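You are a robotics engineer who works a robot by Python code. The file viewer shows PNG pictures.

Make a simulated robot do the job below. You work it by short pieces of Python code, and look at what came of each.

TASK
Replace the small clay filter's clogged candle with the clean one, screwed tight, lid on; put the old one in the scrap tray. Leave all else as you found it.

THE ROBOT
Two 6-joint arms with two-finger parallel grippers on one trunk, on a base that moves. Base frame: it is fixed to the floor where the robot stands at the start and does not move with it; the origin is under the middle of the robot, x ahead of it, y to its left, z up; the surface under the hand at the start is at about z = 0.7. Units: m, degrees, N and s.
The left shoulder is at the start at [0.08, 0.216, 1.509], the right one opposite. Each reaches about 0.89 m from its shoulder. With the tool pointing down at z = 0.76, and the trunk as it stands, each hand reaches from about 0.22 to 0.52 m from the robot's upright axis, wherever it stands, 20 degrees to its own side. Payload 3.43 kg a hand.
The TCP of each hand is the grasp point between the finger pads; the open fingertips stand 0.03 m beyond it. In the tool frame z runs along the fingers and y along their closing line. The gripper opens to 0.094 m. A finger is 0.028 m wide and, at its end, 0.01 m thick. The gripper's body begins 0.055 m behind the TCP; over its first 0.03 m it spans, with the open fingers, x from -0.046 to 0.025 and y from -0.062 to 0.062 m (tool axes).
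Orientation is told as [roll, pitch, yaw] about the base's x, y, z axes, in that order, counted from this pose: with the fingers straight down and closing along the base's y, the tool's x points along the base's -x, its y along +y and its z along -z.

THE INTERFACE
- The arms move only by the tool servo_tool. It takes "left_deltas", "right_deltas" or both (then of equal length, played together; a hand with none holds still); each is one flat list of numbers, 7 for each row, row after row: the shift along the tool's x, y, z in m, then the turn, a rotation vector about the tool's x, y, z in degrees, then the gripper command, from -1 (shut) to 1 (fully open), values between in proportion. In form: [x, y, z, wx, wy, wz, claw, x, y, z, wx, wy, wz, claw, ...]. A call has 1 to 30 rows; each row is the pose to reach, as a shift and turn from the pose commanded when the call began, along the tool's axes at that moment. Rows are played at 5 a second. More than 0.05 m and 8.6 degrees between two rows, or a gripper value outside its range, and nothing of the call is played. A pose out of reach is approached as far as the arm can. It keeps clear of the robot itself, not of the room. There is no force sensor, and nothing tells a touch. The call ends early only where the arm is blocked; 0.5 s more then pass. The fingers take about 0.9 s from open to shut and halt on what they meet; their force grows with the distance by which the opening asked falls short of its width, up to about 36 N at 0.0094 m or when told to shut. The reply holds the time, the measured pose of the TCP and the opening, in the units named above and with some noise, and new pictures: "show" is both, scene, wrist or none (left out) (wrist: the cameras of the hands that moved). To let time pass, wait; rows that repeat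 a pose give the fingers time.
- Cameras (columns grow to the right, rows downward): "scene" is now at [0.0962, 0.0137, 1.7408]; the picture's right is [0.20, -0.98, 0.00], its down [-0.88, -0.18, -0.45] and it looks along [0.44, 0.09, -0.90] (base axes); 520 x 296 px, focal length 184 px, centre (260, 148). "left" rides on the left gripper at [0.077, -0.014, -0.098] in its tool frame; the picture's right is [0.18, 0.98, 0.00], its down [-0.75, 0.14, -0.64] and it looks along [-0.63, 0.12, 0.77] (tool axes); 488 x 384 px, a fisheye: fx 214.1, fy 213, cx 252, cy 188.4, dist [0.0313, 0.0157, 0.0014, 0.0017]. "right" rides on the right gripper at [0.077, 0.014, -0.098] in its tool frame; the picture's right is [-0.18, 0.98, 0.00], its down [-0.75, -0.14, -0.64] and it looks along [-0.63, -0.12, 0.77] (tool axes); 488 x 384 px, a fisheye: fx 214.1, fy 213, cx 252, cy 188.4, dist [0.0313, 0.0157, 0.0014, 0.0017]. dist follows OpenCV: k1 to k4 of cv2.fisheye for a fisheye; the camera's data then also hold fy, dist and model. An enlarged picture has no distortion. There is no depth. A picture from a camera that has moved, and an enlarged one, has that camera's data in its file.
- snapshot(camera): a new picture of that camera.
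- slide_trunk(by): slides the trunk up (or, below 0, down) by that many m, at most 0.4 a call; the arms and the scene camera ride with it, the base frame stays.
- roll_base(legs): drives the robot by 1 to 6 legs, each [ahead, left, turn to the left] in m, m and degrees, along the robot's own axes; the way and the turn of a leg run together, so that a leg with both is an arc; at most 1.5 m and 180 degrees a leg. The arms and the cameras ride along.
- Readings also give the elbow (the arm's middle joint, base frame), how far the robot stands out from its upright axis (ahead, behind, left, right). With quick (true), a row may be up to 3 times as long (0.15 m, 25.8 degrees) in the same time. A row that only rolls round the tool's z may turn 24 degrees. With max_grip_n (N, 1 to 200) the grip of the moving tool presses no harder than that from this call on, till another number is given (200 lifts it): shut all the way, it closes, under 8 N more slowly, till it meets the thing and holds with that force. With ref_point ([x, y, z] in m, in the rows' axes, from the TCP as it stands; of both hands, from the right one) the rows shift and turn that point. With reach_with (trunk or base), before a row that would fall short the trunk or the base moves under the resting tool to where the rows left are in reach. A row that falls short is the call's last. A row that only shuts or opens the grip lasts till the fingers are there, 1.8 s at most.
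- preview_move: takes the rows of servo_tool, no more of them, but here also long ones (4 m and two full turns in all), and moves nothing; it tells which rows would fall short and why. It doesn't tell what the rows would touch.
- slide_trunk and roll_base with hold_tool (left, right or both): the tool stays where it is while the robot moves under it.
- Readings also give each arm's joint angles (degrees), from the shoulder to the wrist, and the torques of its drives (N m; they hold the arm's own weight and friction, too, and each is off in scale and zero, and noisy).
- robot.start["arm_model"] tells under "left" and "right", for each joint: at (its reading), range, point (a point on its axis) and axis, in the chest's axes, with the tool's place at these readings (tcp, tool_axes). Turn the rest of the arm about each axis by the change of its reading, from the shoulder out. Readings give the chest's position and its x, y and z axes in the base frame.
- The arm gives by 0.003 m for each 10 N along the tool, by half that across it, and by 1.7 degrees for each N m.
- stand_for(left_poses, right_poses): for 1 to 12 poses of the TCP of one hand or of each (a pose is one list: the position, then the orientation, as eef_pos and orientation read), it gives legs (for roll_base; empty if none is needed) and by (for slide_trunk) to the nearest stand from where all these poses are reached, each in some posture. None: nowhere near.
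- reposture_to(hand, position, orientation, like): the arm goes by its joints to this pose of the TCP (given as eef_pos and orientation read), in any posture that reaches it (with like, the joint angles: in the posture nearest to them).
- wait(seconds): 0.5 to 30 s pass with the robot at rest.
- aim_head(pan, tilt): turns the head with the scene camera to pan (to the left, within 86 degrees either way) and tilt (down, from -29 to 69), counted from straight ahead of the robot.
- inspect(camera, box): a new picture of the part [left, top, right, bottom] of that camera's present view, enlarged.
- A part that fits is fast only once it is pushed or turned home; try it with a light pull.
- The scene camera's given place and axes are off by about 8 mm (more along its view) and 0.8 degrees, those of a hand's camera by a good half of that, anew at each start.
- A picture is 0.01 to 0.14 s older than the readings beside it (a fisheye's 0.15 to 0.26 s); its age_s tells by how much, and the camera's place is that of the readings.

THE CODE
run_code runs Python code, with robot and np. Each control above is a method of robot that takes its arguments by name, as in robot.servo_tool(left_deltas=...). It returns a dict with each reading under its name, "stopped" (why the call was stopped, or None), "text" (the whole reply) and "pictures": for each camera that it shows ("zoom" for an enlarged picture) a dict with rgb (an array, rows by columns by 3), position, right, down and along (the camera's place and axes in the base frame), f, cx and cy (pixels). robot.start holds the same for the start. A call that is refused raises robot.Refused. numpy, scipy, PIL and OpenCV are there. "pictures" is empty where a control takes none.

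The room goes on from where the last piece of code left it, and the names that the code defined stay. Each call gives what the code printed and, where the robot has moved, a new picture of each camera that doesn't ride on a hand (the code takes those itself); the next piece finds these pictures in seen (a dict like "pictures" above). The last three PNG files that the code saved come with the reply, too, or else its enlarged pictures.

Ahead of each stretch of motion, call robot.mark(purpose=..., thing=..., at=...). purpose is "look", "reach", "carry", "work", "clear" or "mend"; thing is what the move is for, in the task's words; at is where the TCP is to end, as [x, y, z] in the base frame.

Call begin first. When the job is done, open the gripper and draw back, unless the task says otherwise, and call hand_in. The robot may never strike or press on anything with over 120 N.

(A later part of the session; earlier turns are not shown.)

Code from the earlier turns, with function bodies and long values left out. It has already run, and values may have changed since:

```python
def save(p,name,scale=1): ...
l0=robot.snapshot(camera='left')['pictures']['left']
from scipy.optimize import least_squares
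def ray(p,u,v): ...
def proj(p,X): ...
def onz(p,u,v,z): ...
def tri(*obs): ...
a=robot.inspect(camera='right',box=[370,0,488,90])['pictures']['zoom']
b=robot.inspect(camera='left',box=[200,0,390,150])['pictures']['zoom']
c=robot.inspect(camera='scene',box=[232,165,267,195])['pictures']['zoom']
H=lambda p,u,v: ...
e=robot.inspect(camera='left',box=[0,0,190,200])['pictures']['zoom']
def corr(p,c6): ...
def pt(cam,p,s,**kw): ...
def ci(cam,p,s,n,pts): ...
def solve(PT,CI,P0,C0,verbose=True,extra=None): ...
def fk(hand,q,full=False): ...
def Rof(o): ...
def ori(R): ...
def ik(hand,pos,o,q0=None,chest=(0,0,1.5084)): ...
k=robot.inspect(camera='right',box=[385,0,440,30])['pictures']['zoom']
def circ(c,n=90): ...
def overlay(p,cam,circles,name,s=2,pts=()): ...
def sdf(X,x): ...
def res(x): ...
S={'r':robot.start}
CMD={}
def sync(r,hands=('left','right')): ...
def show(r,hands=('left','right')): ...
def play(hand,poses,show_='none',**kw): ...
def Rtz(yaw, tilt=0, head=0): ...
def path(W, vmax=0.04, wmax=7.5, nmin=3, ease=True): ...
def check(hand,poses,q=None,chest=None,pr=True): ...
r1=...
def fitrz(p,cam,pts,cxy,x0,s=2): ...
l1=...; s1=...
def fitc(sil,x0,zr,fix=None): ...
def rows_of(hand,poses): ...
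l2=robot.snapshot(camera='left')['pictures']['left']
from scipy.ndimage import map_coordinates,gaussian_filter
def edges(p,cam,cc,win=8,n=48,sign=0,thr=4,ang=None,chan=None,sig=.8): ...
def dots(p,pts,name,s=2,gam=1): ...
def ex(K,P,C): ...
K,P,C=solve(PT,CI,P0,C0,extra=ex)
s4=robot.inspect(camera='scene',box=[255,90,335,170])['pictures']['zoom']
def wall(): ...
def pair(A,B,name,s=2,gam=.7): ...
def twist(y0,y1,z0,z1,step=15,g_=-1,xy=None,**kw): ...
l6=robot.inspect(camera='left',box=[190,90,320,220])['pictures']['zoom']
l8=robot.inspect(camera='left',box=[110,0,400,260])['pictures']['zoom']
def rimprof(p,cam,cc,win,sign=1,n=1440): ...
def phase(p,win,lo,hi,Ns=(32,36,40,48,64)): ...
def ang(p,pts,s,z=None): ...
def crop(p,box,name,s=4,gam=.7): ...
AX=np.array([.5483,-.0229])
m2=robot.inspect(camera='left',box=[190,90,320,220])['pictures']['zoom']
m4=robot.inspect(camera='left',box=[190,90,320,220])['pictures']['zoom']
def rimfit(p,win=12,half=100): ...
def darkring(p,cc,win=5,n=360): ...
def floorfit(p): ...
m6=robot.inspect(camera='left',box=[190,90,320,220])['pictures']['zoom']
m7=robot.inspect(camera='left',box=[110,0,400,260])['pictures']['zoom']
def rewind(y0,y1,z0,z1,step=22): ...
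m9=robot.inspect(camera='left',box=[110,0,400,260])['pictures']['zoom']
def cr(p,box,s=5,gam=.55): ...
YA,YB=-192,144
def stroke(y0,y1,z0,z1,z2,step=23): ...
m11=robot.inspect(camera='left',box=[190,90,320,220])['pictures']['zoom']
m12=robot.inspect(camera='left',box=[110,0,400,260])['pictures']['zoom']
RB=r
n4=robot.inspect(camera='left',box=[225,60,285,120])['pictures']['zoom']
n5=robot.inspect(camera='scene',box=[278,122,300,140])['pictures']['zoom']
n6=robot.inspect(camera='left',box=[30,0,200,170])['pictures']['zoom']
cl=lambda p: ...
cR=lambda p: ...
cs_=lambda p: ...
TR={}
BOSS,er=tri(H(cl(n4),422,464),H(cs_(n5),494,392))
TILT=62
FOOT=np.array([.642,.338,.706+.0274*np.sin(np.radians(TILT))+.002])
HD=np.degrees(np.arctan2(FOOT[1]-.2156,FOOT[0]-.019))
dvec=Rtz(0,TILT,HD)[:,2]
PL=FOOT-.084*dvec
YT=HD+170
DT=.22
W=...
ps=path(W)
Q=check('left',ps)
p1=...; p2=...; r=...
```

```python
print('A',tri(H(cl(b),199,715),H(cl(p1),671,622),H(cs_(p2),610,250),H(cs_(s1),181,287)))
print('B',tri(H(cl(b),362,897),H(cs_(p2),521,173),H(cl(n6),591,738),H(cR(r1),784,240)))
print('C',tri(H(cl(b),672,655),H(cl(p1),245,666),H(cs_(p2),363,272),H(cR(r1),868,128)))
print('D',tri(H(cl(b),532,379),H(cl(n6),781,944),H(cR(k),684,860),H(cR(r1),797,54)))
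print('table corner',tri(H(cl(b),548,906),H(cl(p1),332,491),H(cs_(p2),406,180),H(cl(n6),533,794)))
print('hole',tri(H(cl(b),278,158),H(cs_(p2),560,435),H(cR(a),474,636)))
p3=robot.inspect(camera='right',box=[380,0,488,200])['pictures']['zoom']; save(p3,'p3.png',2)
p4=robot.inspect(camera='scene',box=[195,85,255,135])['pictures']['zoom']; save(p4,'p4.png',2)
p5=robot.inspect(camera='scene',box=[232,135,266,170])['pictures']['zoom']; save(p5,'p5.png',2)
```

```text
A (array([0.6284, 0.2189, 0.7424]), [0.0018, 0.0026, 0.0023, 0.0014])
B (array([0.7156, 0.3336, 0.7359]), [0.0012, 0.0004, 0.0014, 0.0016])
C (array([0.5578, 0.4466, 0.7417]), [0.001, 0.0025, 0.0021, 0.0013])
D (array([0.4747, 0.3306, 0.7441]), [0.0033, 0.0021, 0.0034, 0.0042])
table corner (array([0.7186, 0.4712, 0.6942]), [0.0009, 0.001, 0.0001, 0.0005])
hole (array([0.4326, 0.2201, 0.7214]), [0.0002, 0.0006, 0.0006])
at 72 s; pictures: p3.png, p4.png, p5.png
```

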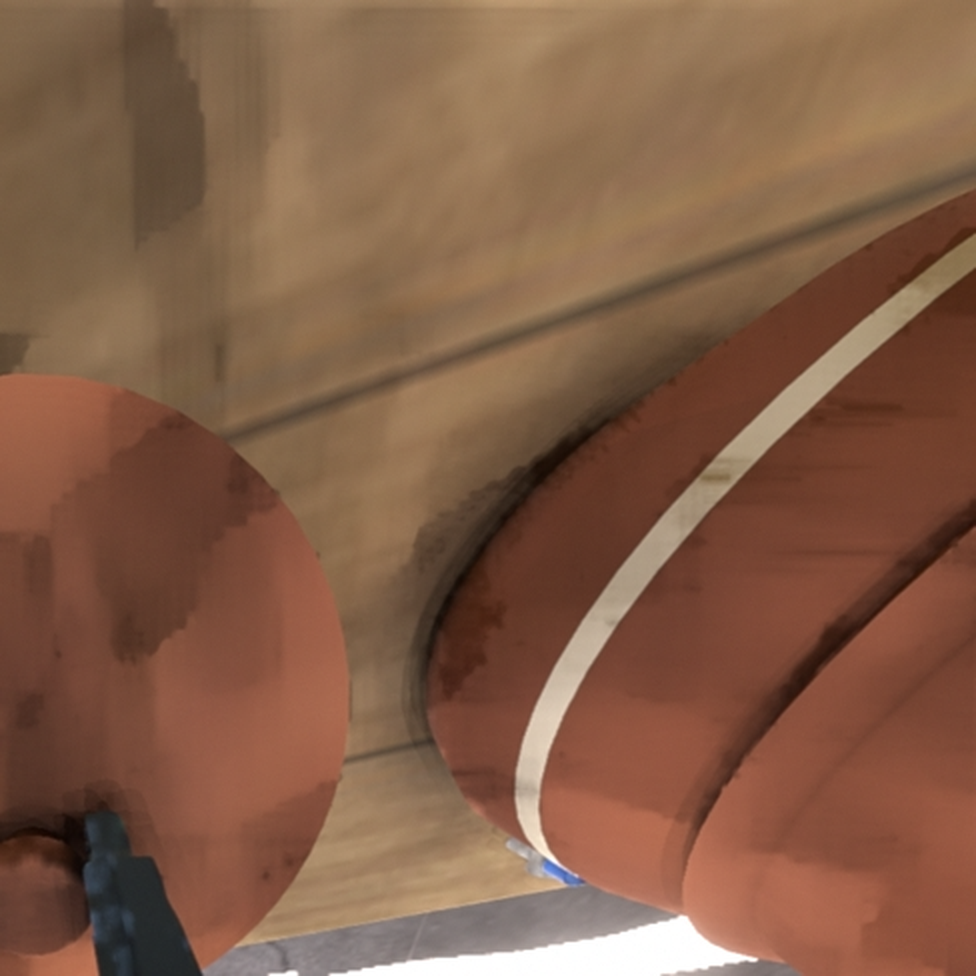

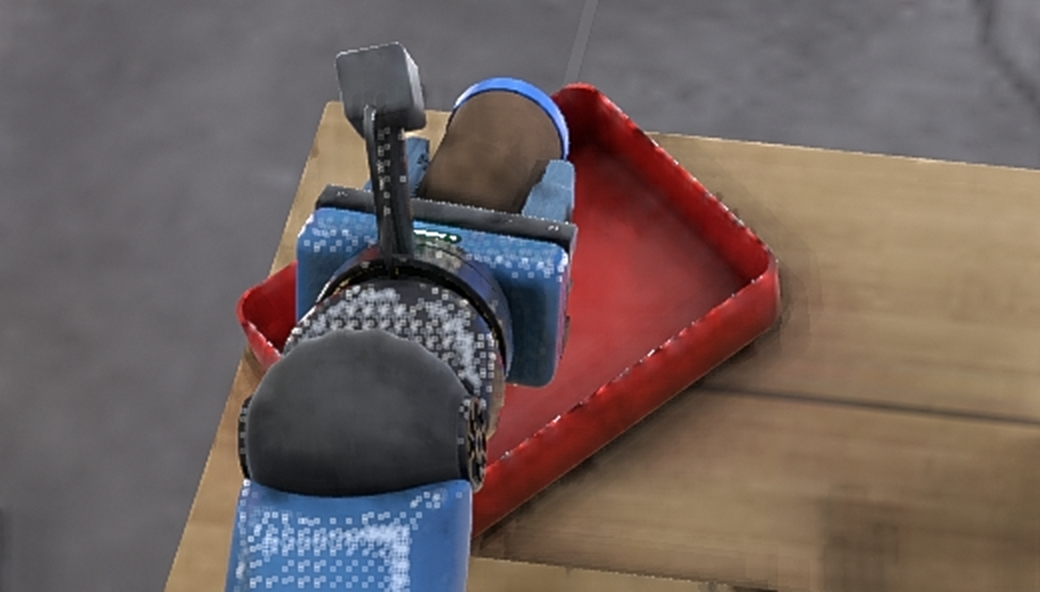

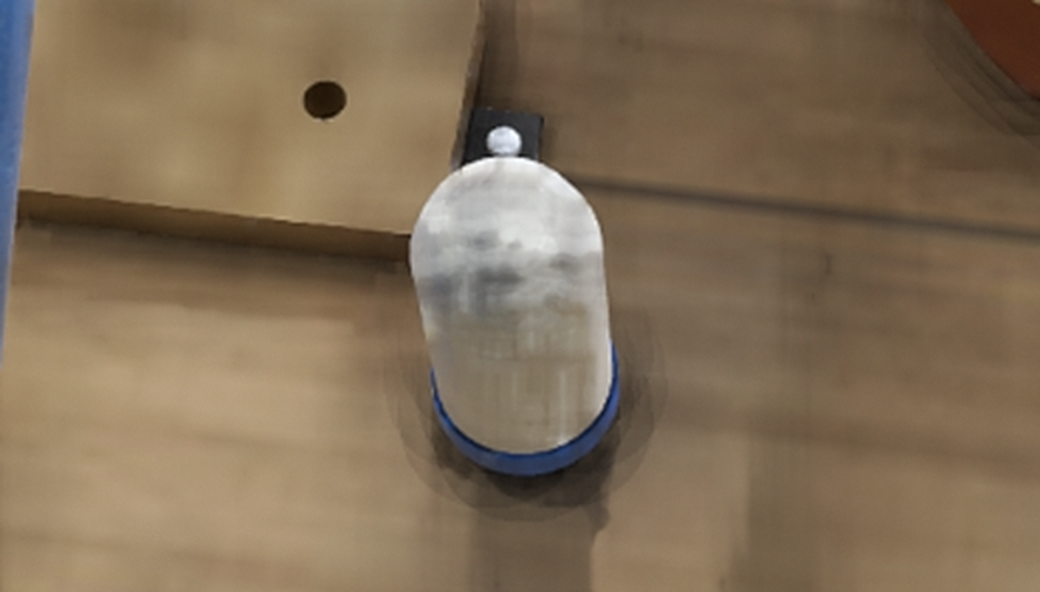

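```python
T2=58; FOOT=np.array([.640,.337,.703+.0274*np.sin(np.radians(T2))+.002]); d2=Rtz(0,T2,HD)[:,2]; PL2=FOOT-.084*d2; print(PL2)
ps=path([[*CMD['left'][0],YT,TILT,HD,-1],[*PL2,YT,T2,HD,-1]],vmax=.015)
r=play('left',ps); show(r,['left'])
p6=robot.inspect(camera='scene',box=[195,85,255,135])['pictures']['zoom']; save(p6,'p6.png',2)
if not r['stopped']:
    robot.mark(purpose='clear',thing='clogged candle',at=list(PL2-.03*d2+[0,0,.06]))
    r=play('left',[(PL2,Rtz(YT,T2,HD),.15),(PL2,Rtz(YT,T2,HD),.45)]); show(r,['left'])
    p7=robot.inspect(camera='scene',box=[195,85,255,135])['pictures']['zoom']; save(p7,'p7.png',2)
    p8=robot.inspect(camera='left',box=[90,0,420,300])['pictures']['zoom']; save(p8,'p8.png',2)
```

```text
[0.5701 0.3233 0.7727]
t 73.1 stopped None chest [-0.0618, -0.0004, 1.289] base [-0.0602, 0.0005, -0.1]
left [0.5703, 0.3227, 0.773] [-15.6, 56.9, 172.9] w 0.0484 q [11.0, 5.7, 0.0, 81.5, -0.4, -28.7, 170.6] tau [0.14, 7.9, -0.95, 5.55, -0.05, 0.75, 0.03]
t 74.2 stopped None chest [-0.0617, -0.0004, 1.2889] base [-0.0602, 0.0005, -0.1]
left [0.5704, 0.3248, 0.7706] [-15.6, 56.6, 172.9] w 0.0684 q [11.0, 5.8, 0.0, 81.3, -0.6, -29.0, 170.7] tau [0.44, 9.35, -0.72, 6.13, 0.06, 0.8, 0.01]
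at 75 s; pictures: scene, p6.png, p7.png, p8.png
```

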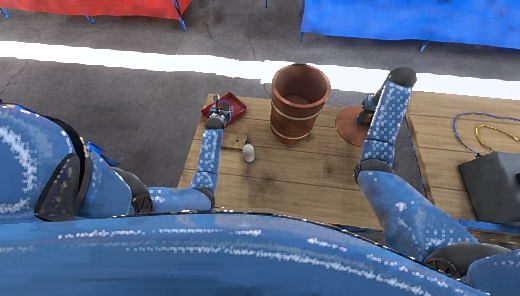

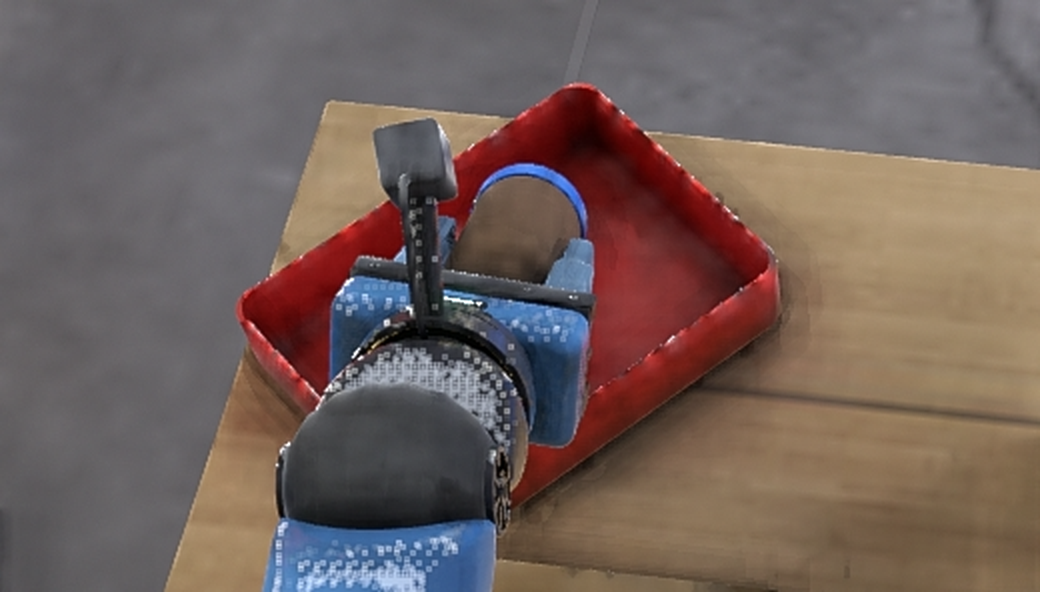

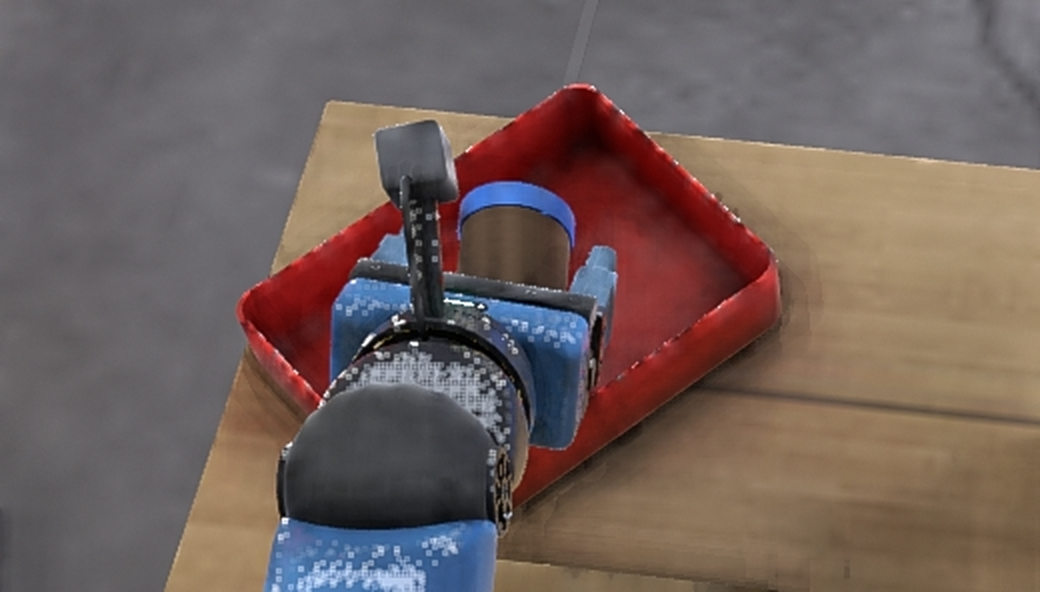

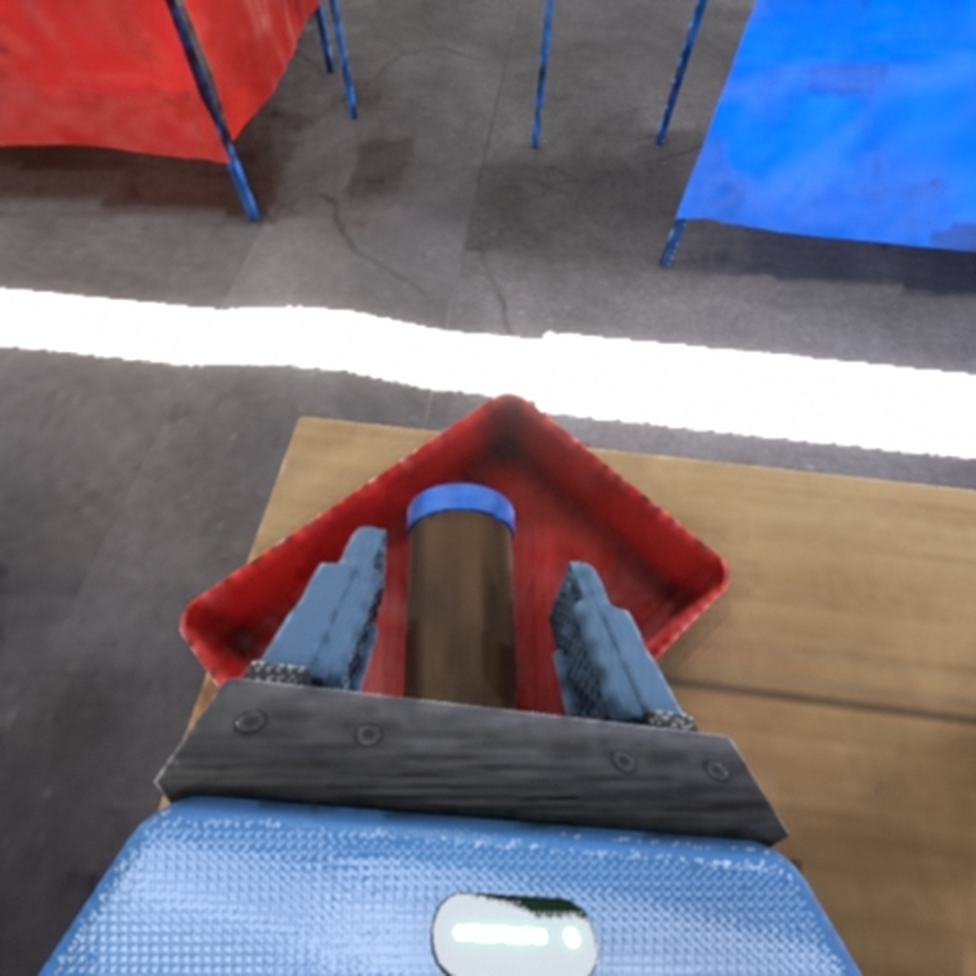

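```python
SILN=[('right',k,2,[(330,357),(420,302),(500,251),(580,197),(650,166),(710,156),(740,195),(728,265),(690,342),(630,417),(560,478),(505,519),(400,565),(300,605)]),
     ('scene',c,2,[(412,315),(403,270),(420,218),(460,185),(500,176),(550,192),(580,230),(592,285)]),
     ('scene',p5,2,[(424,330),(411,255),(425,205),(460,170),(505,156),(560,173),(595,215),(605,270),(610,335)]),
     ('left',l1,2,[(795,148),(760,172),(750,230),(760,290),(790,345),(830,168),(855,220),(872,290)]),
     ('left',e,2,[(747,5),(770,80),(790,140),(879,5),(885,70)])]
NEW=fitc(SILN,[.357,.143,.025,.83],(.723,.87))
r=robot.slide_trunk(by=DT); S['r']=r; show(r)
for hd_ in CMD: CMD[hd_]=(CMD[hd_][0]+[0,0,DT],CMD[hd_][1])
YN=156; NC=NEW[:2].copy()
W=[[*CMD['left'][0],YT,T2,HD,.45],[.46,.25,.955,170,26,5,.6],[.372,.158,.905,YN+2,2,-10,.7],[*NC,.875,YN,0,-12,.7]]
ps=path(W); Q=check('left',ps)
t=robot.preview_move(left_deltas=rows_of('left',ps))['text']; print(t)
```

```text
[0.3575 0.1433 0.0249 0.83  ] [-0.9 -1.3 -1.1 -0.4 -0.3  0.2 -0.5 -0.9 -0.2  0.5  0.5  1.2  0.8  1.
 -0.3 -0.3 -0.7 -1.  -0.6 -0.  -0.1 -0.1 -0.9 -1.  -0.9 -0.7 -0.   0.5
  0.7  0.4  0.1  1.8  0.9 -0.2 -0.5 -1.1  2.5  1.4  1.5 -0.2 -0.1 -0.1
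  0.2  0.1]
t 77.8 stopped None chest [-0.0598, 0.0002, 1.5056] base [-0.0602, 0.0005, -0.1]
left [0.571, 0.3232, 0.9909] [-15.6, 56.6, 172.8] w 0.0684 q [10.9, 5.8, 0.0, 81.9, -0.7, -29.5, 170.8] tau [0.41, 8.47, -0.6, 6.67, 0.1, 0.81, 0.0]
right [0.5545, -0.3195, 1.1084] [-0.2, 0.2, 0.2] w 0.0356 q [10.9, 34.9, 0.0, 77.2, -0.2, -112.1, -11.2] tau [0.26, 24.46, 0.23, 10.17, 0.07, -0.16, -0.17]
[0.558 0.318 0.99 ] [ 10.6   4.2  85.5  -0.6 -35.3 169.9] 
[0.535 0.305 0.983] [  9.6   2.5  89.9  -0.8 -44.8 168.8] 
[0.512 0.289 0.976] [  8.3   1.1  93.2  -0.6 -53.6 167.5] 
[0.488 0.272 0.967] [  6.7   0.1  95.4  -0.4 -61.5 166.5] 
[0.464 0.254 0.957] [  4.7  -0.7  96.7  -0.3 -68.8 165.8] 
[0.441 0.233 0.947] [  2.2  -1.1  97.1  -0.2 -75.4 165.4] 
[0.419 0.21  0.938] [ -0.8  -1.1  96.6   0.1 -81.5 165.5] 
[0.397 0.185 0.926] [ -4.6  -0.9  95.    0.1 -86.5 166.1] 
[0.374 0.16  0.907] [ -8.9  -0.8  91.9   0.  -88.8 167.2] 
[0.362 0.148 0.887] [-11.2  -0.9  88.3   0.  -86.9 167.9] 
[0.358 0.143 0.875] [-12.1  -0.8  86.1   0.  -85.3 168.1] 
every row is in reach
at 78 s; pictures: scene
```

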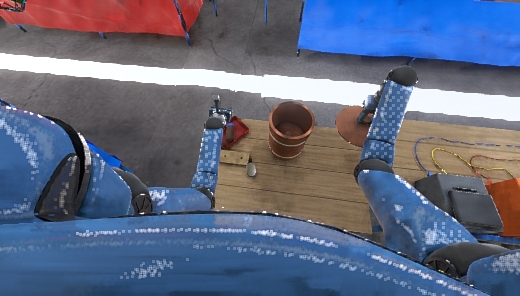

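```python
robot.mark(purpose='reach',thing='clean candle',at=[*NC,.795])
r=play('left',ps); show(r,['left'])
r=robot.wait(seconds=.5); show(r,['left']); S['r']=r
q1=robot.inspect(camera='left',box=[195,60,315,180])['pictures']['zoom']
overlay(q1,'left',[((*NC,.7966,.025),'red'),((*NC,.716,.0273),'yellow')],'q1.png',pts=[([*NC,.83],'lime')])
q2=robot.inspect(camera='scene',box=[205,105,265,150])['pictures']['zoom']; save(q2,'q2.png',2)
```

```text
t 80.5 stopped None chest [-0.0603, 0.0004, 1.5057] base [-0.0602, 0.0005, -0.1]
left [0.3591, 0.1424, 0.8743] [0.3, -0.1, 155.9] w 0.0794 q [-11.9, -0.2, 0.0, 85.2, 0.3, -85.1, 167.8] tau [0.58, 6.95, -0.36, 5.38, 0.15, -0.07, -0.05]
t 81.0 stopped None chest [-0.0602, 0.0003, 1.5057] base [-0.0602, 0.0005, -0.1]
left [0.3593, 0.1425, 0.8747] [0.4, 0.0, 156.0] w 0.0794 q [-11.9, -0.2, 0.0, 85.3, 0.4, -85.1, 167.8] tau [-0.01, 5.87, -0.47, 5.38, 0.05, 0.01, -0.04]
at 81 s; pictures: scene, q1.png, q2.png
```

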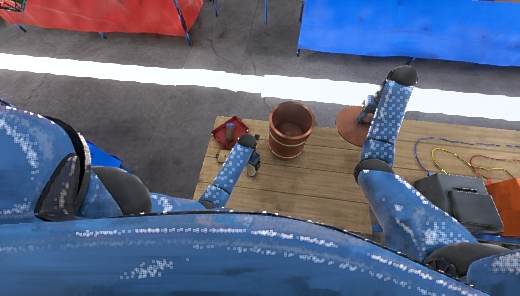

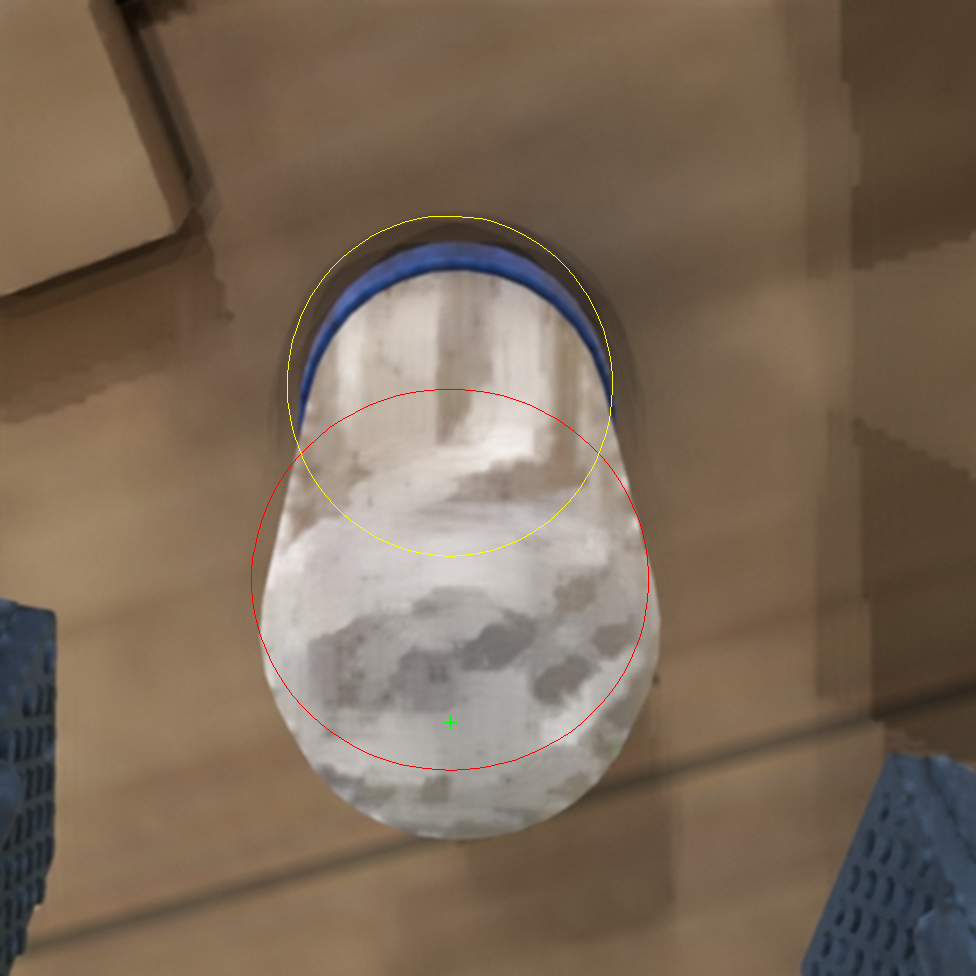

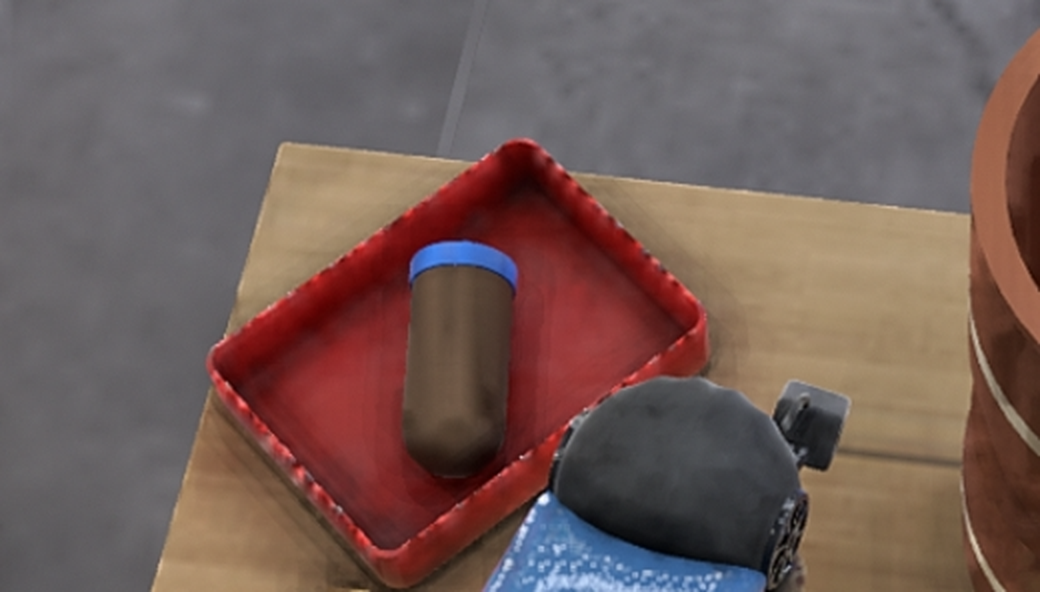

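```python
# camera mount in the tool frame, from pictures and their readings
def mount(p,rd):
    R=Rof(rd['left_orientation']); t=np.array(rd['left_eef_pos'])
    return R.T@(p['position']-t),R.T@np.stack([p['right'],p['down'],p['along']],1)
ms=[mount(l0,robot.start),mount(n4,RB),mount(q1,S['r'])]
for m_ in ms: print(m_[0],m_[1][:,2])
MP=np.mean([m_[0] for m_ in ms],0); MR=np.mean([m_[1] for m_ in ms],0)
def intool(p):
    q=dict(p); q['position']=MP; q['right'],q['down'],q['along']=MR.T; return corr(q,K['left'])
def bluearc(p,us,v0,v1):
    im=gaussian_filter(p['rgb'].astype(float),(.7,.7,0)); bl=im[...,2]/(im.sum(2)+15); out=[]
    for u in us:
        v=np.arange(v0,v1,.1); pr=map_coordinates(bl,[v-.5,np.full(len(v),u-.5)],order=1); k_=pr.argmax(); base=pr[min(k_+90,len(v)-1)]
        j_=k_+np.argmax(pr[k_:]<(pr[k_]+base)/2); out.append((u,v[j_]))
    return out
def arcfit(p,pts,z=None,r_=.025):
    q=intool(p)
    def res(x): return [(np.linalg.norm(onz(q,u,v,x[2] if z is None else z)[:2]-x[:2])-r_)*1000 for u,v in pts]+[(x[2]-.1)*1e-3]
    s_=least_squares(res,[0,0,.1],x_scale=.001,loss='soft_l1',f_scale=.2); return s_.x,np.round(np.abs(s_.fun).mean(),2)
for n,p,us,v0,v1 in[('l6',l6,range(136,330,8),55,175),('m4',m4,range(136,330,8),55,175),('m6',m6,range(136,330,8),55,175),('m11',m11,range(136,324,8),55,175),('m2',m2,range(130,322,8),55,175),('q1',q1,range(156,304,6),115,220)]:
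    A_=bluearc(p,us,v0,v1); print(n,arcfit(p,A_),arcfit(p,A_,z=.0695 if n!='q1' else .8747-.7265))
dots(q1,A_,'a1.png'); dots(m6,bluearc(m6,range(136,330,8),55,175),'a2.png',gam=.6)
```

```text
[ 0.0758 -0.0154 -0.099 ] [-0.6308  0.1202  0.7665]
[ 0.0762 -0.0132 -0.0981] [-0.6314  0.1186  0.7664]
[ 0.0747 -0.0129 -0.0986] [-0.6308  0.1164  0.7671]
l6 (array([-0.0017,  0.0002,  0.0685]), np.float64(0.04)) (array([-0.002 ,  0.0003,  0.1   ]), np.float64(0.05))
m4 (array([-0.0021,  0.0005,  0.0677]), np.float64(0.05)) (array([-0.0026,  0.0006,  0.1   ]), np.float64(0.07))
m6 (array([-0.0019,  0.0005,  0.067 ]), np.float64(0.06)) (array([-0.0027,  0.0007,  0.1   ]), np.float64(0.08))
m11 (array([-0.004 , -0.0004,  0.0735]), np.float64(0.05)) (array([-0.0029, -0.0006,  0.1   ]), np.float64(0.1))
m2 (array([-0.0024, -0.0012,  0.0677]), np.float64(0.05)) (array([-0.003 , -0.0011,  0.1   ]), np.float64(0.06))
q1 (array([-0.0041,  0.0001,  0.1491]), np.float64(0.04)) (array([-0.0039,  0.0001,  0.1   ]), np.float64(0.04))
at 81 s; pictures: a1.png, a2.png
```

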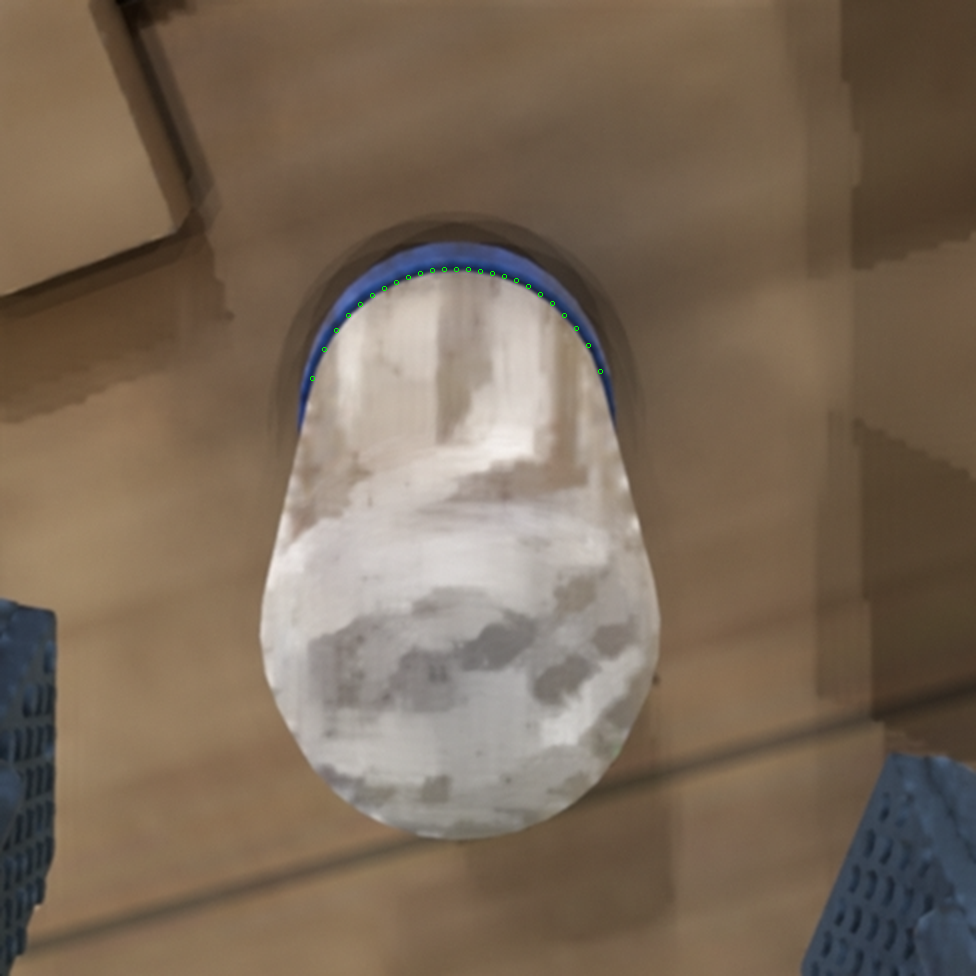

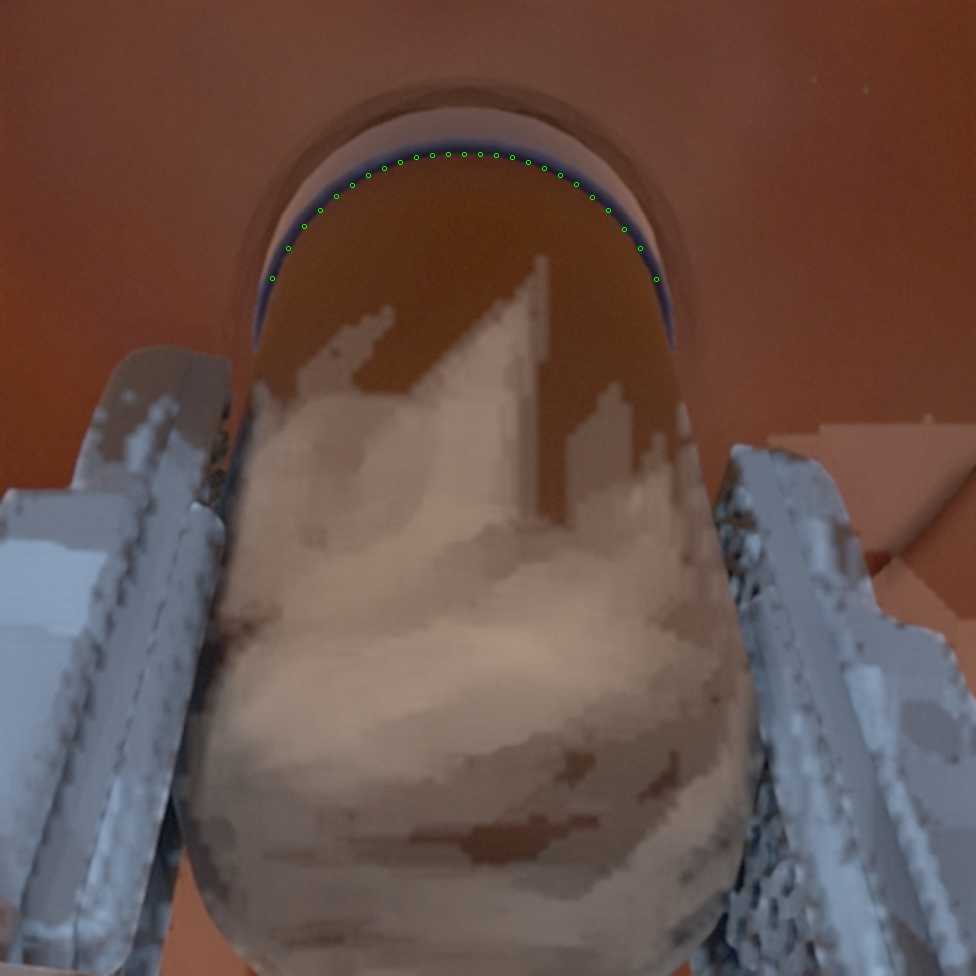

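```python
NC2=NC+[-.0012,.0014]; ZN=.7945
ps=path([[*NC,.875,YN,0,0,.7],[*NC2,.85,YN,0,0,.65],[*NC2,ZN,YN,0,0,.45]],vmax=.02)
r=play('left',ps); r=robot.wait(seconds=.5); show(r,['left']); S['r']=r
q3=robot.inspect(camera='left',box=[190,90,320,220])['pictures']['zoom']
A_=bluearc(q3,range(138,326,8),55,175); print(arcfit(q3,A_)); dots(q3,A_,'a1.png')
```

```text
t 83.9 stopped None chest [-0.0602, 0.0003, 1.5057] base [-0.0602, 0.0005, -0.1]
left [0.3578, 0.1443, 0.7921] [-0.1, 0.0, 156.0] w 0.0684 q [-11.9, 4.3, 0.0, 64.3, 0.0, -68.5, 167.9] tau [0.42, 7.38, -1.25, 4.63, 0.05, 0.03, -0.01]
(array([-0.0019,  0.0017,  0.0664]), np.float64(0.04))
at 84 s; pictures: scene, a1.png
```

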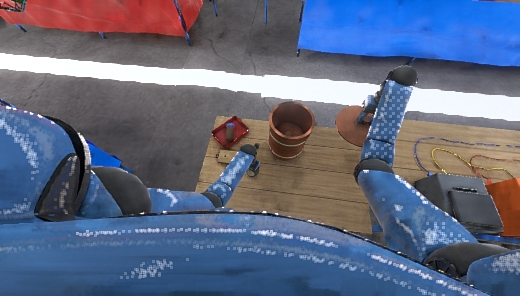

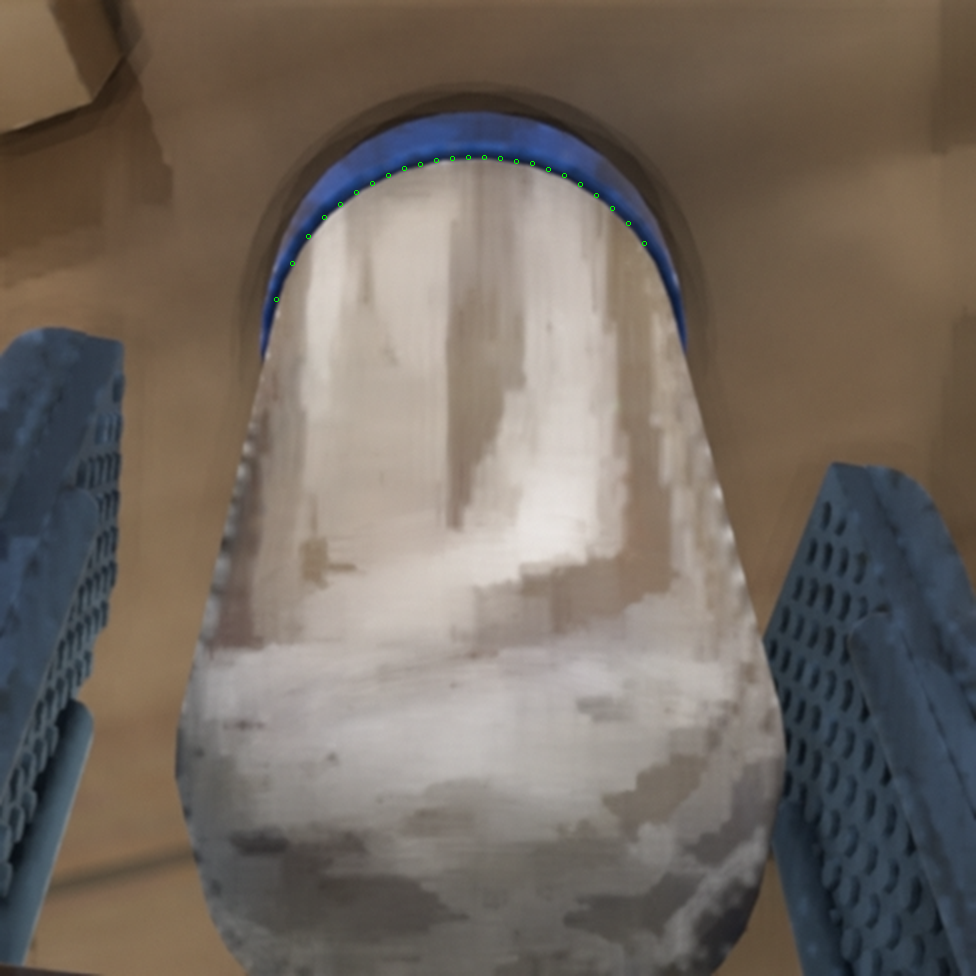

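```python
GN=np.array([*(NC2+[0,-.0015]),ZN+.001])
r=play('left',[(GN,Rtz(YN),.3),(GN,Rtz(YN),.2),(GN,Rtz(YN),-1)]); show(r,['left'])
q4=robot.inspect(camera='left',box=[190,90,320,220])['pictures']['zoom']
A_=bluearc(q4,range(138,326,8),55,175); print(arcfit(q4,A_)); pair(m6,q4,'a1.png',1.6)
W=[[*GN,YN,0,0,-1],[GN[0]+.003,GN[1]+.002,.84,YN,0,0,-1],[.44,.17,.99,160,0,0,-1],[.525,.165,1.105,160,5,-5,-1],[.556,.09,1.135,155,3,-12,-1],[.5485,-.0225,1.128,YB,0,-20,-1]]
ps=path(W); Q=check('left',ps); print(robot.preview_move(left_deltas=rows_of('left',ps))['text'])
```

```text
t 85.2 stopped None chest [-0.0601, 0.0002, 1.5057] base [-0.0602, 0.0005, -0.1]
left [0.3568, 0.1434, 0.793] [0.2, -0.1, 156.0] w 0.0474 q [-12.0, 4.2, 0.0, 64.7, 0.2, -68.9, 167.9] tau [0.34, 7.28, -0.54, 4.8, 0.11, 0.12, -0.04]
(array([-0.0023,  0.0002,  0.0675]), np.float64(0.03))
[0.357 0.144 0.815] [-12.1   2.2  71.4   0.  -73.6 168. ] 
[0.362 0.146 0.853] [-11.5   0.6  80.5   0.  -81.1 167.6] 
[0.375 0.153 0.889] [-10.1   1.2  86.4   0.  -87.7 167. ] 
[0.394 0.16  0.922] [ -8.5   3.5  89.7   0.  -93.2 166.7] 
[0.416 0.167 0.954] [ -7.1   6.7  91.4   0.  -98.2 166.5] 
[0.437 0.17  0.986] [  -6.3   10.5   92.4    0.  -102.9  166.3] 
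[0.459 0.17  1.019] [  -6.    14.3   93.1   -0.1 -106.8  166. ] 
[0.481 0.169 1.05 ] [  -5.9   18.    93.6   -0.2 -109.3  165.8] 
[0.505 0.167 1.081] [  -5.8   22.    93.3   -0.2 -111.1  165.7] 
[0.53  0.162 1.11 ] [  -6.    26.9   90.8   -0.  -112.7  165.9] 
[0.547 0.132 1.127] [  -9.    31.5   86.2   -0.  -113.6  167. ] 
[0.556 0.095 1.135] [ -12.7   34.9   81.7   -0.1 -113.5  168.1] 
[0.556 0.056 1.135] [ -16.6   37.1   77.8   -0.1 -112.8  168.7] 
[0.554 0.018 1.133] [ -20.4   39.4   73.3   -0.  -111.6  168.7] 
[ 0.551 -0.009  1.13 ] [ -23.    41.    69.9   -0.  -110.5  168.4] 
[ 0.548 -0.022  1.128] [ -24.3   41.7   68.1    0.  -109.8  168.3] 
every row is in reach
at 85 s; pictures: scene, a1.png
```

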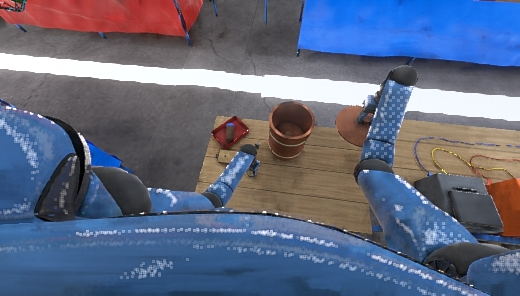

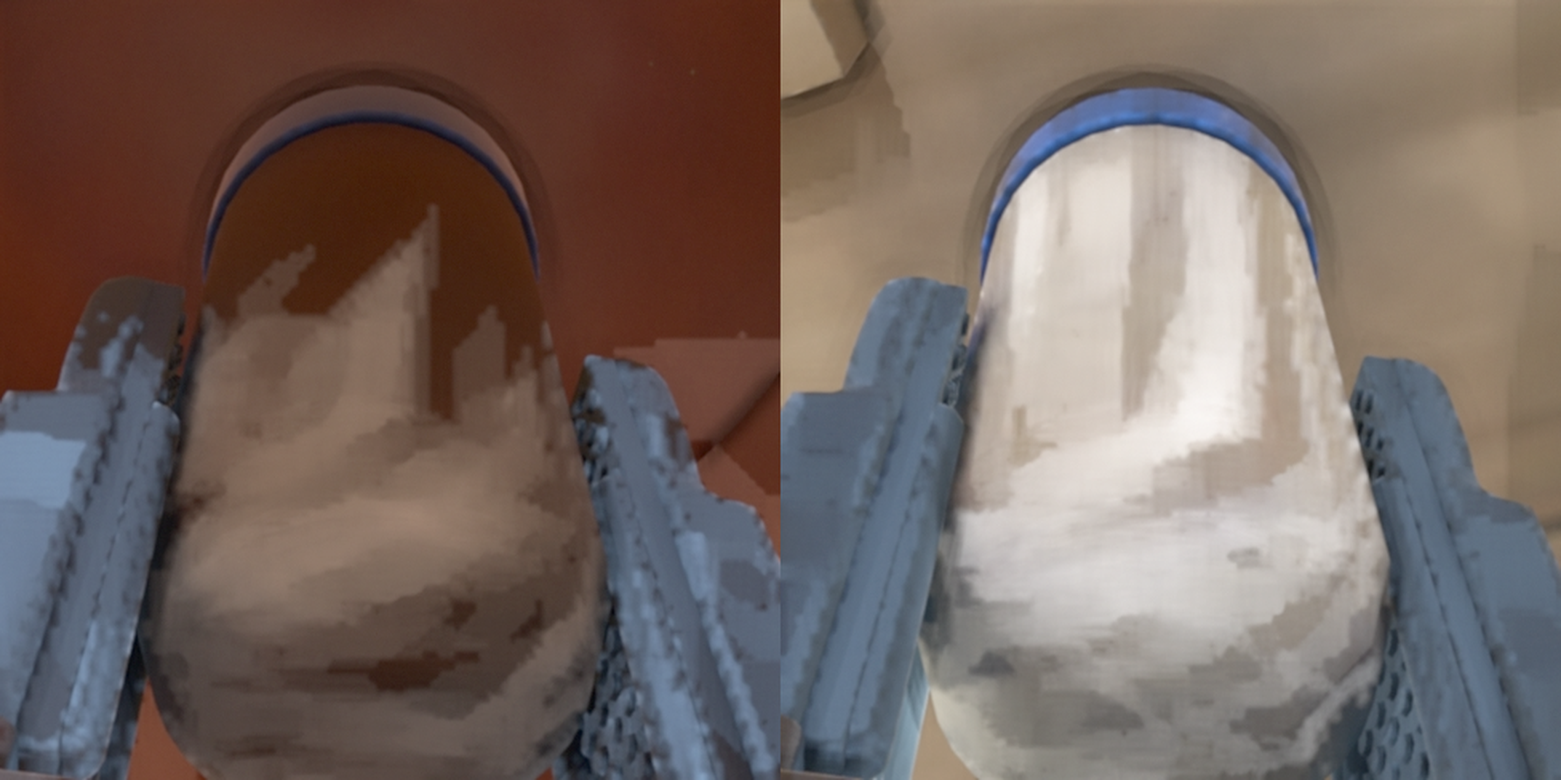

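```python
robot.mark(purpose='carry',thing='clean candle',at=[.5485,-.0225,.975])
AX=np.array([.5478,-.0225])
W=[[*GN,YN,0,0,-1],[GN[0]+.003,GN[1]+.002,.84,YN,0,0,-1],[.44,.17,.99,160,0,0,-1],[.525,.165,1.105,160,5,-5,-1],[.556,.09,1.137,155,3,-12,-1],[.550,0.0,1.13,146,0,-20,-1],[*AX,1.09,YB,0,-20,-1],[*AX,1.003,YB,0,-20,-1]]
ps=path(W,vmax=.035); Q=check('left',ps,pr=False); print(np.array([p_[0] for p_ in ps])[-12:],Q[:,5].min())
t=robot.preview_move(left_deltas=rows_of('left',ps))['text']; print(t)
if 'every row' in t:
    r=play('left',ps); r=robot.wait(seconds=.5); show(r,['left']); S['r']=r
    def floortool(p):
        q=intool(p); E=darkring(p,C['floor']); D=np.array([ray(q,u,v)[1] for u,v in E]); o=q['position']
        def res(x): X=o+D*((x[2]-o[2])/D[:,2])[:,None]; return (np.linalg.norm(X[:,:2]-x[:2],axis=1)-C['floor'][3])*1000
        s_=least_squares(res,[0,0,.1],loss='cauchy',f_scale=.3,x_scale=.001); return s_.x,len(E),round(float(np.median(abs(s_.fun))),2)
    q5=robot.inspect(camera='left',box=[110,0,400,260])['pictures']['zoom']; save({'rgb':(255*(q5['rgb']/255.)**.7).astype(np.uint8)},'a1.png',2)
    for n,p in[('l8',l8),('m7',m7),('m9',m9),('m12',m12),('q5',q5)]: print(n,floortool(p),floorfit(p)[0])
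    q6=robot.inspect(camera='left',box=[190,90,320,220])['pictures']['zoom']; print(arcfit(q6,bluearc(q6,range(138,326,8),55,175)))
    q7=robot.inspect(camera='scene',box=[278,118,300,140])['pictures']['zoom']; save({'rgb':(255*(q7['rgb']/255.)**.6).astype(np.uint8)},'a2.png',2)
```

```text
[[ 0.5046  0.1674  1.0805]
 [ 0.5268  0.1644  1.107 ]
 [ 0.5436  0.1406  1.1247]
 [ 0.5538  0.109   1.1348]
 [ 0.5557  0.0746  1.1368]
 [ 0.5535  0.04    1.1351]
 [ 0.5505  0.0056  1.1312]
 [ 0.5483 -0.0179  1.1083]
 [ 0.5478 -0.0225  1.0742]
 [ 0.5478 -0.0225  1.0395]
 [ 0.5478 -0.0225  1.0152]
 [ 0.5478 -0.0225  1.003 ]] -113.9
every row is in reach
t 90.4 stopped None chest [-0.0598, -0.0, 1.5057] base [-0.0602, 0.0005, -0.1]
left [0.5482, -0.0229, 0.9996] [0.2, 0.0, 143.9] w 0.0474 q [-24.1, 40.5, 0.0, 47.5, 0.2, -87.8, 167.9] tau [0.14, 15.27, -0.86, 6.58, 0.08, -0.08, 0.02]
l8 (array([-0.002 ,  0.0001,  0.0997]), 210, 0.3) [ 0.5476 -0.0225  0.8739]
m7 (array([-0.0024,  0.0008,  0.1006]), 182, 0.23) [ 0.5486 -0.0228  0.8745]
m9 (array([-0.0016,  0.0003,  0.1026]), 172, 0.37) [ 0.5472 -0.0221  0.873 ]
m12 (array([-0.0043, -0.0006,  0.1078]), 201, 0.34) [ 0.5475 -0.022   0.8736]
q5 (array([-0.0015,  0.    ,  0.1269]), 216, 0.27) [ 0.5479 -0.0227  0.873 ]
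(array([-0.0024,  0.0003,  0.0677]), np.float64(0.03))
at 90 s; pictures: scene, a1.png, a2.png
```

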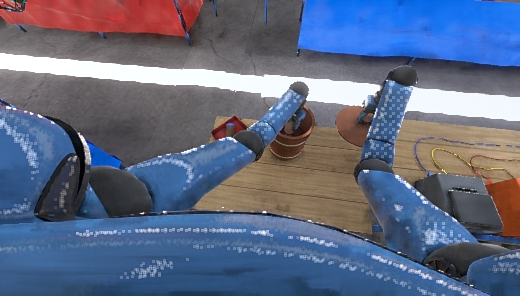

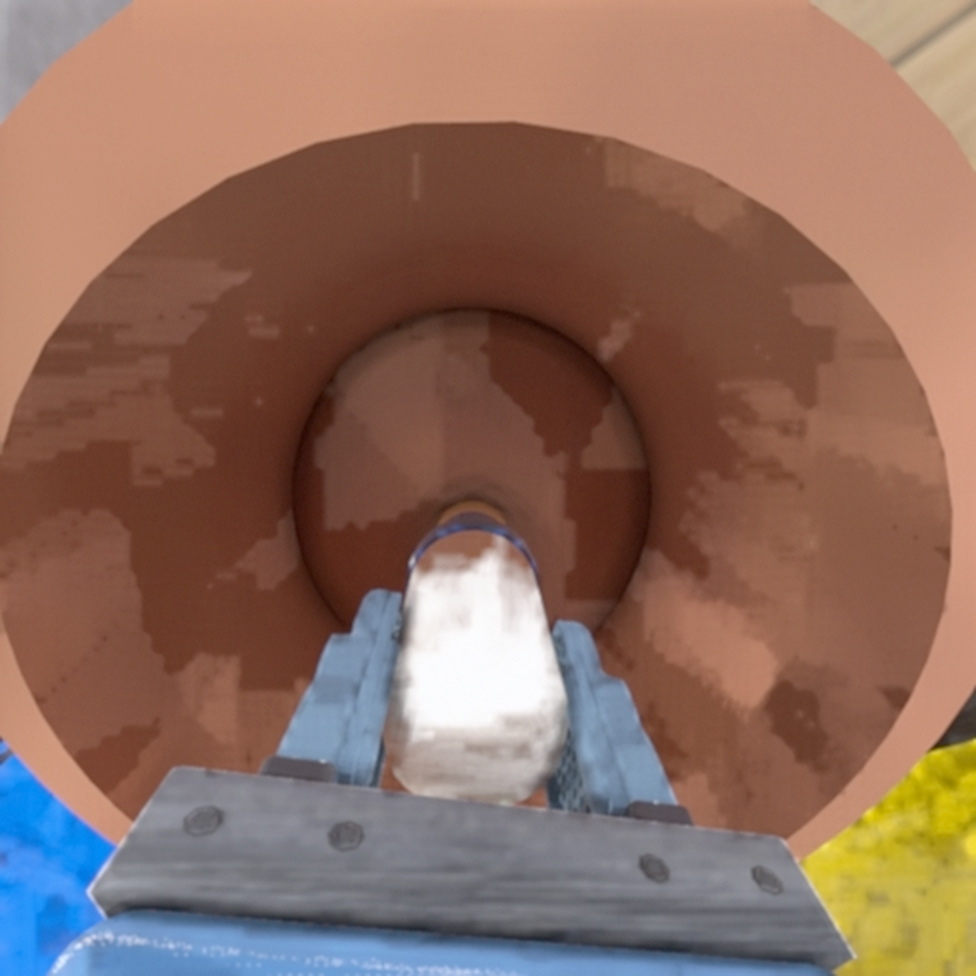

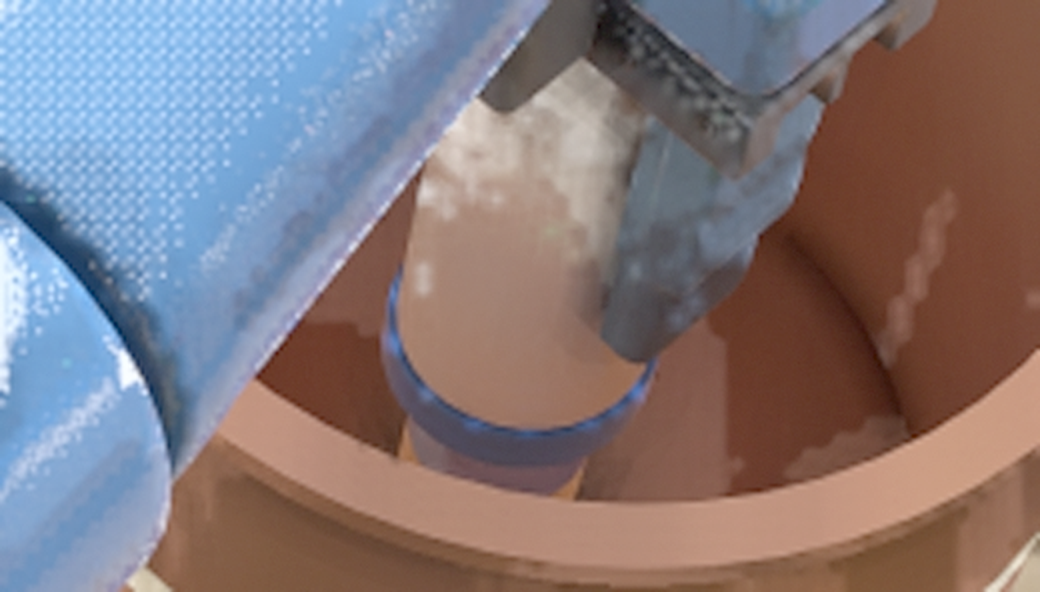

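```python
AX=np.array([.5489,-.023]); ZS=.9743
r=play('left',[(np.array([*AX,z_]),Rtz(YB),-1) for z_ in(.999,.993,.988,.984,.980,.9775,.9763)]); show(r,['left'])
def state(tag,wait=True):
    if wait: r=robot.wait(seconds=.5); S['r']=r; print('  tau',r['left_joint torques'],r['left_eef_pos'],r['left_orientation'])
    A_=robot.inspect(camera='left',box=[110,0,400,260])['pictures']['zoom']; B_=robot.inspect(camera='left',box=[190,90,320,220])['pictures']['zoom']
    f_=floortool(A_); c_=arcfit(B_,bluearc(B_,range(138,326,8),55,175)); print(tag,'floor',f_,'candle',c_,'above seat mm',round((f_[0][2]-c_[0][2]-.0305)*1000,1))
    return A_,B_
A1,B1=state('in'); pair(q6,B1,'a1.png',1.6)
```

```text
t 91.9 stopped None chest [-0.0597, 0.0003, 1.5057] base [-0.0602, 0.0005, -0.1]
left [0.549, -0.0225, 0.9748] [0.2, -0.1, 143.9] w 0.0474 q [-24.1, 42.6, 0.0, 38.8, 0.2, -81.4, 167.9] tau [-1.05, 14.98, -0.28, 5.45, 0.26, 0.38, -0.01]
  tau [-0.68, 14.61, -0.9, 5.44, 0.52, 0.03, 0.03] [0.5489, -0.0224, 0.9748] [0.2, -0.1, 143.9]
in floor (array([-0.0025,  0.0001,  0.1017]), 213, 0.24) candle (array([-0.0024,  0.0003,  0.0677]), np.float64(0.03)) above seat mm 3.5
at 92 s; pictures: scene, a1.png
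```

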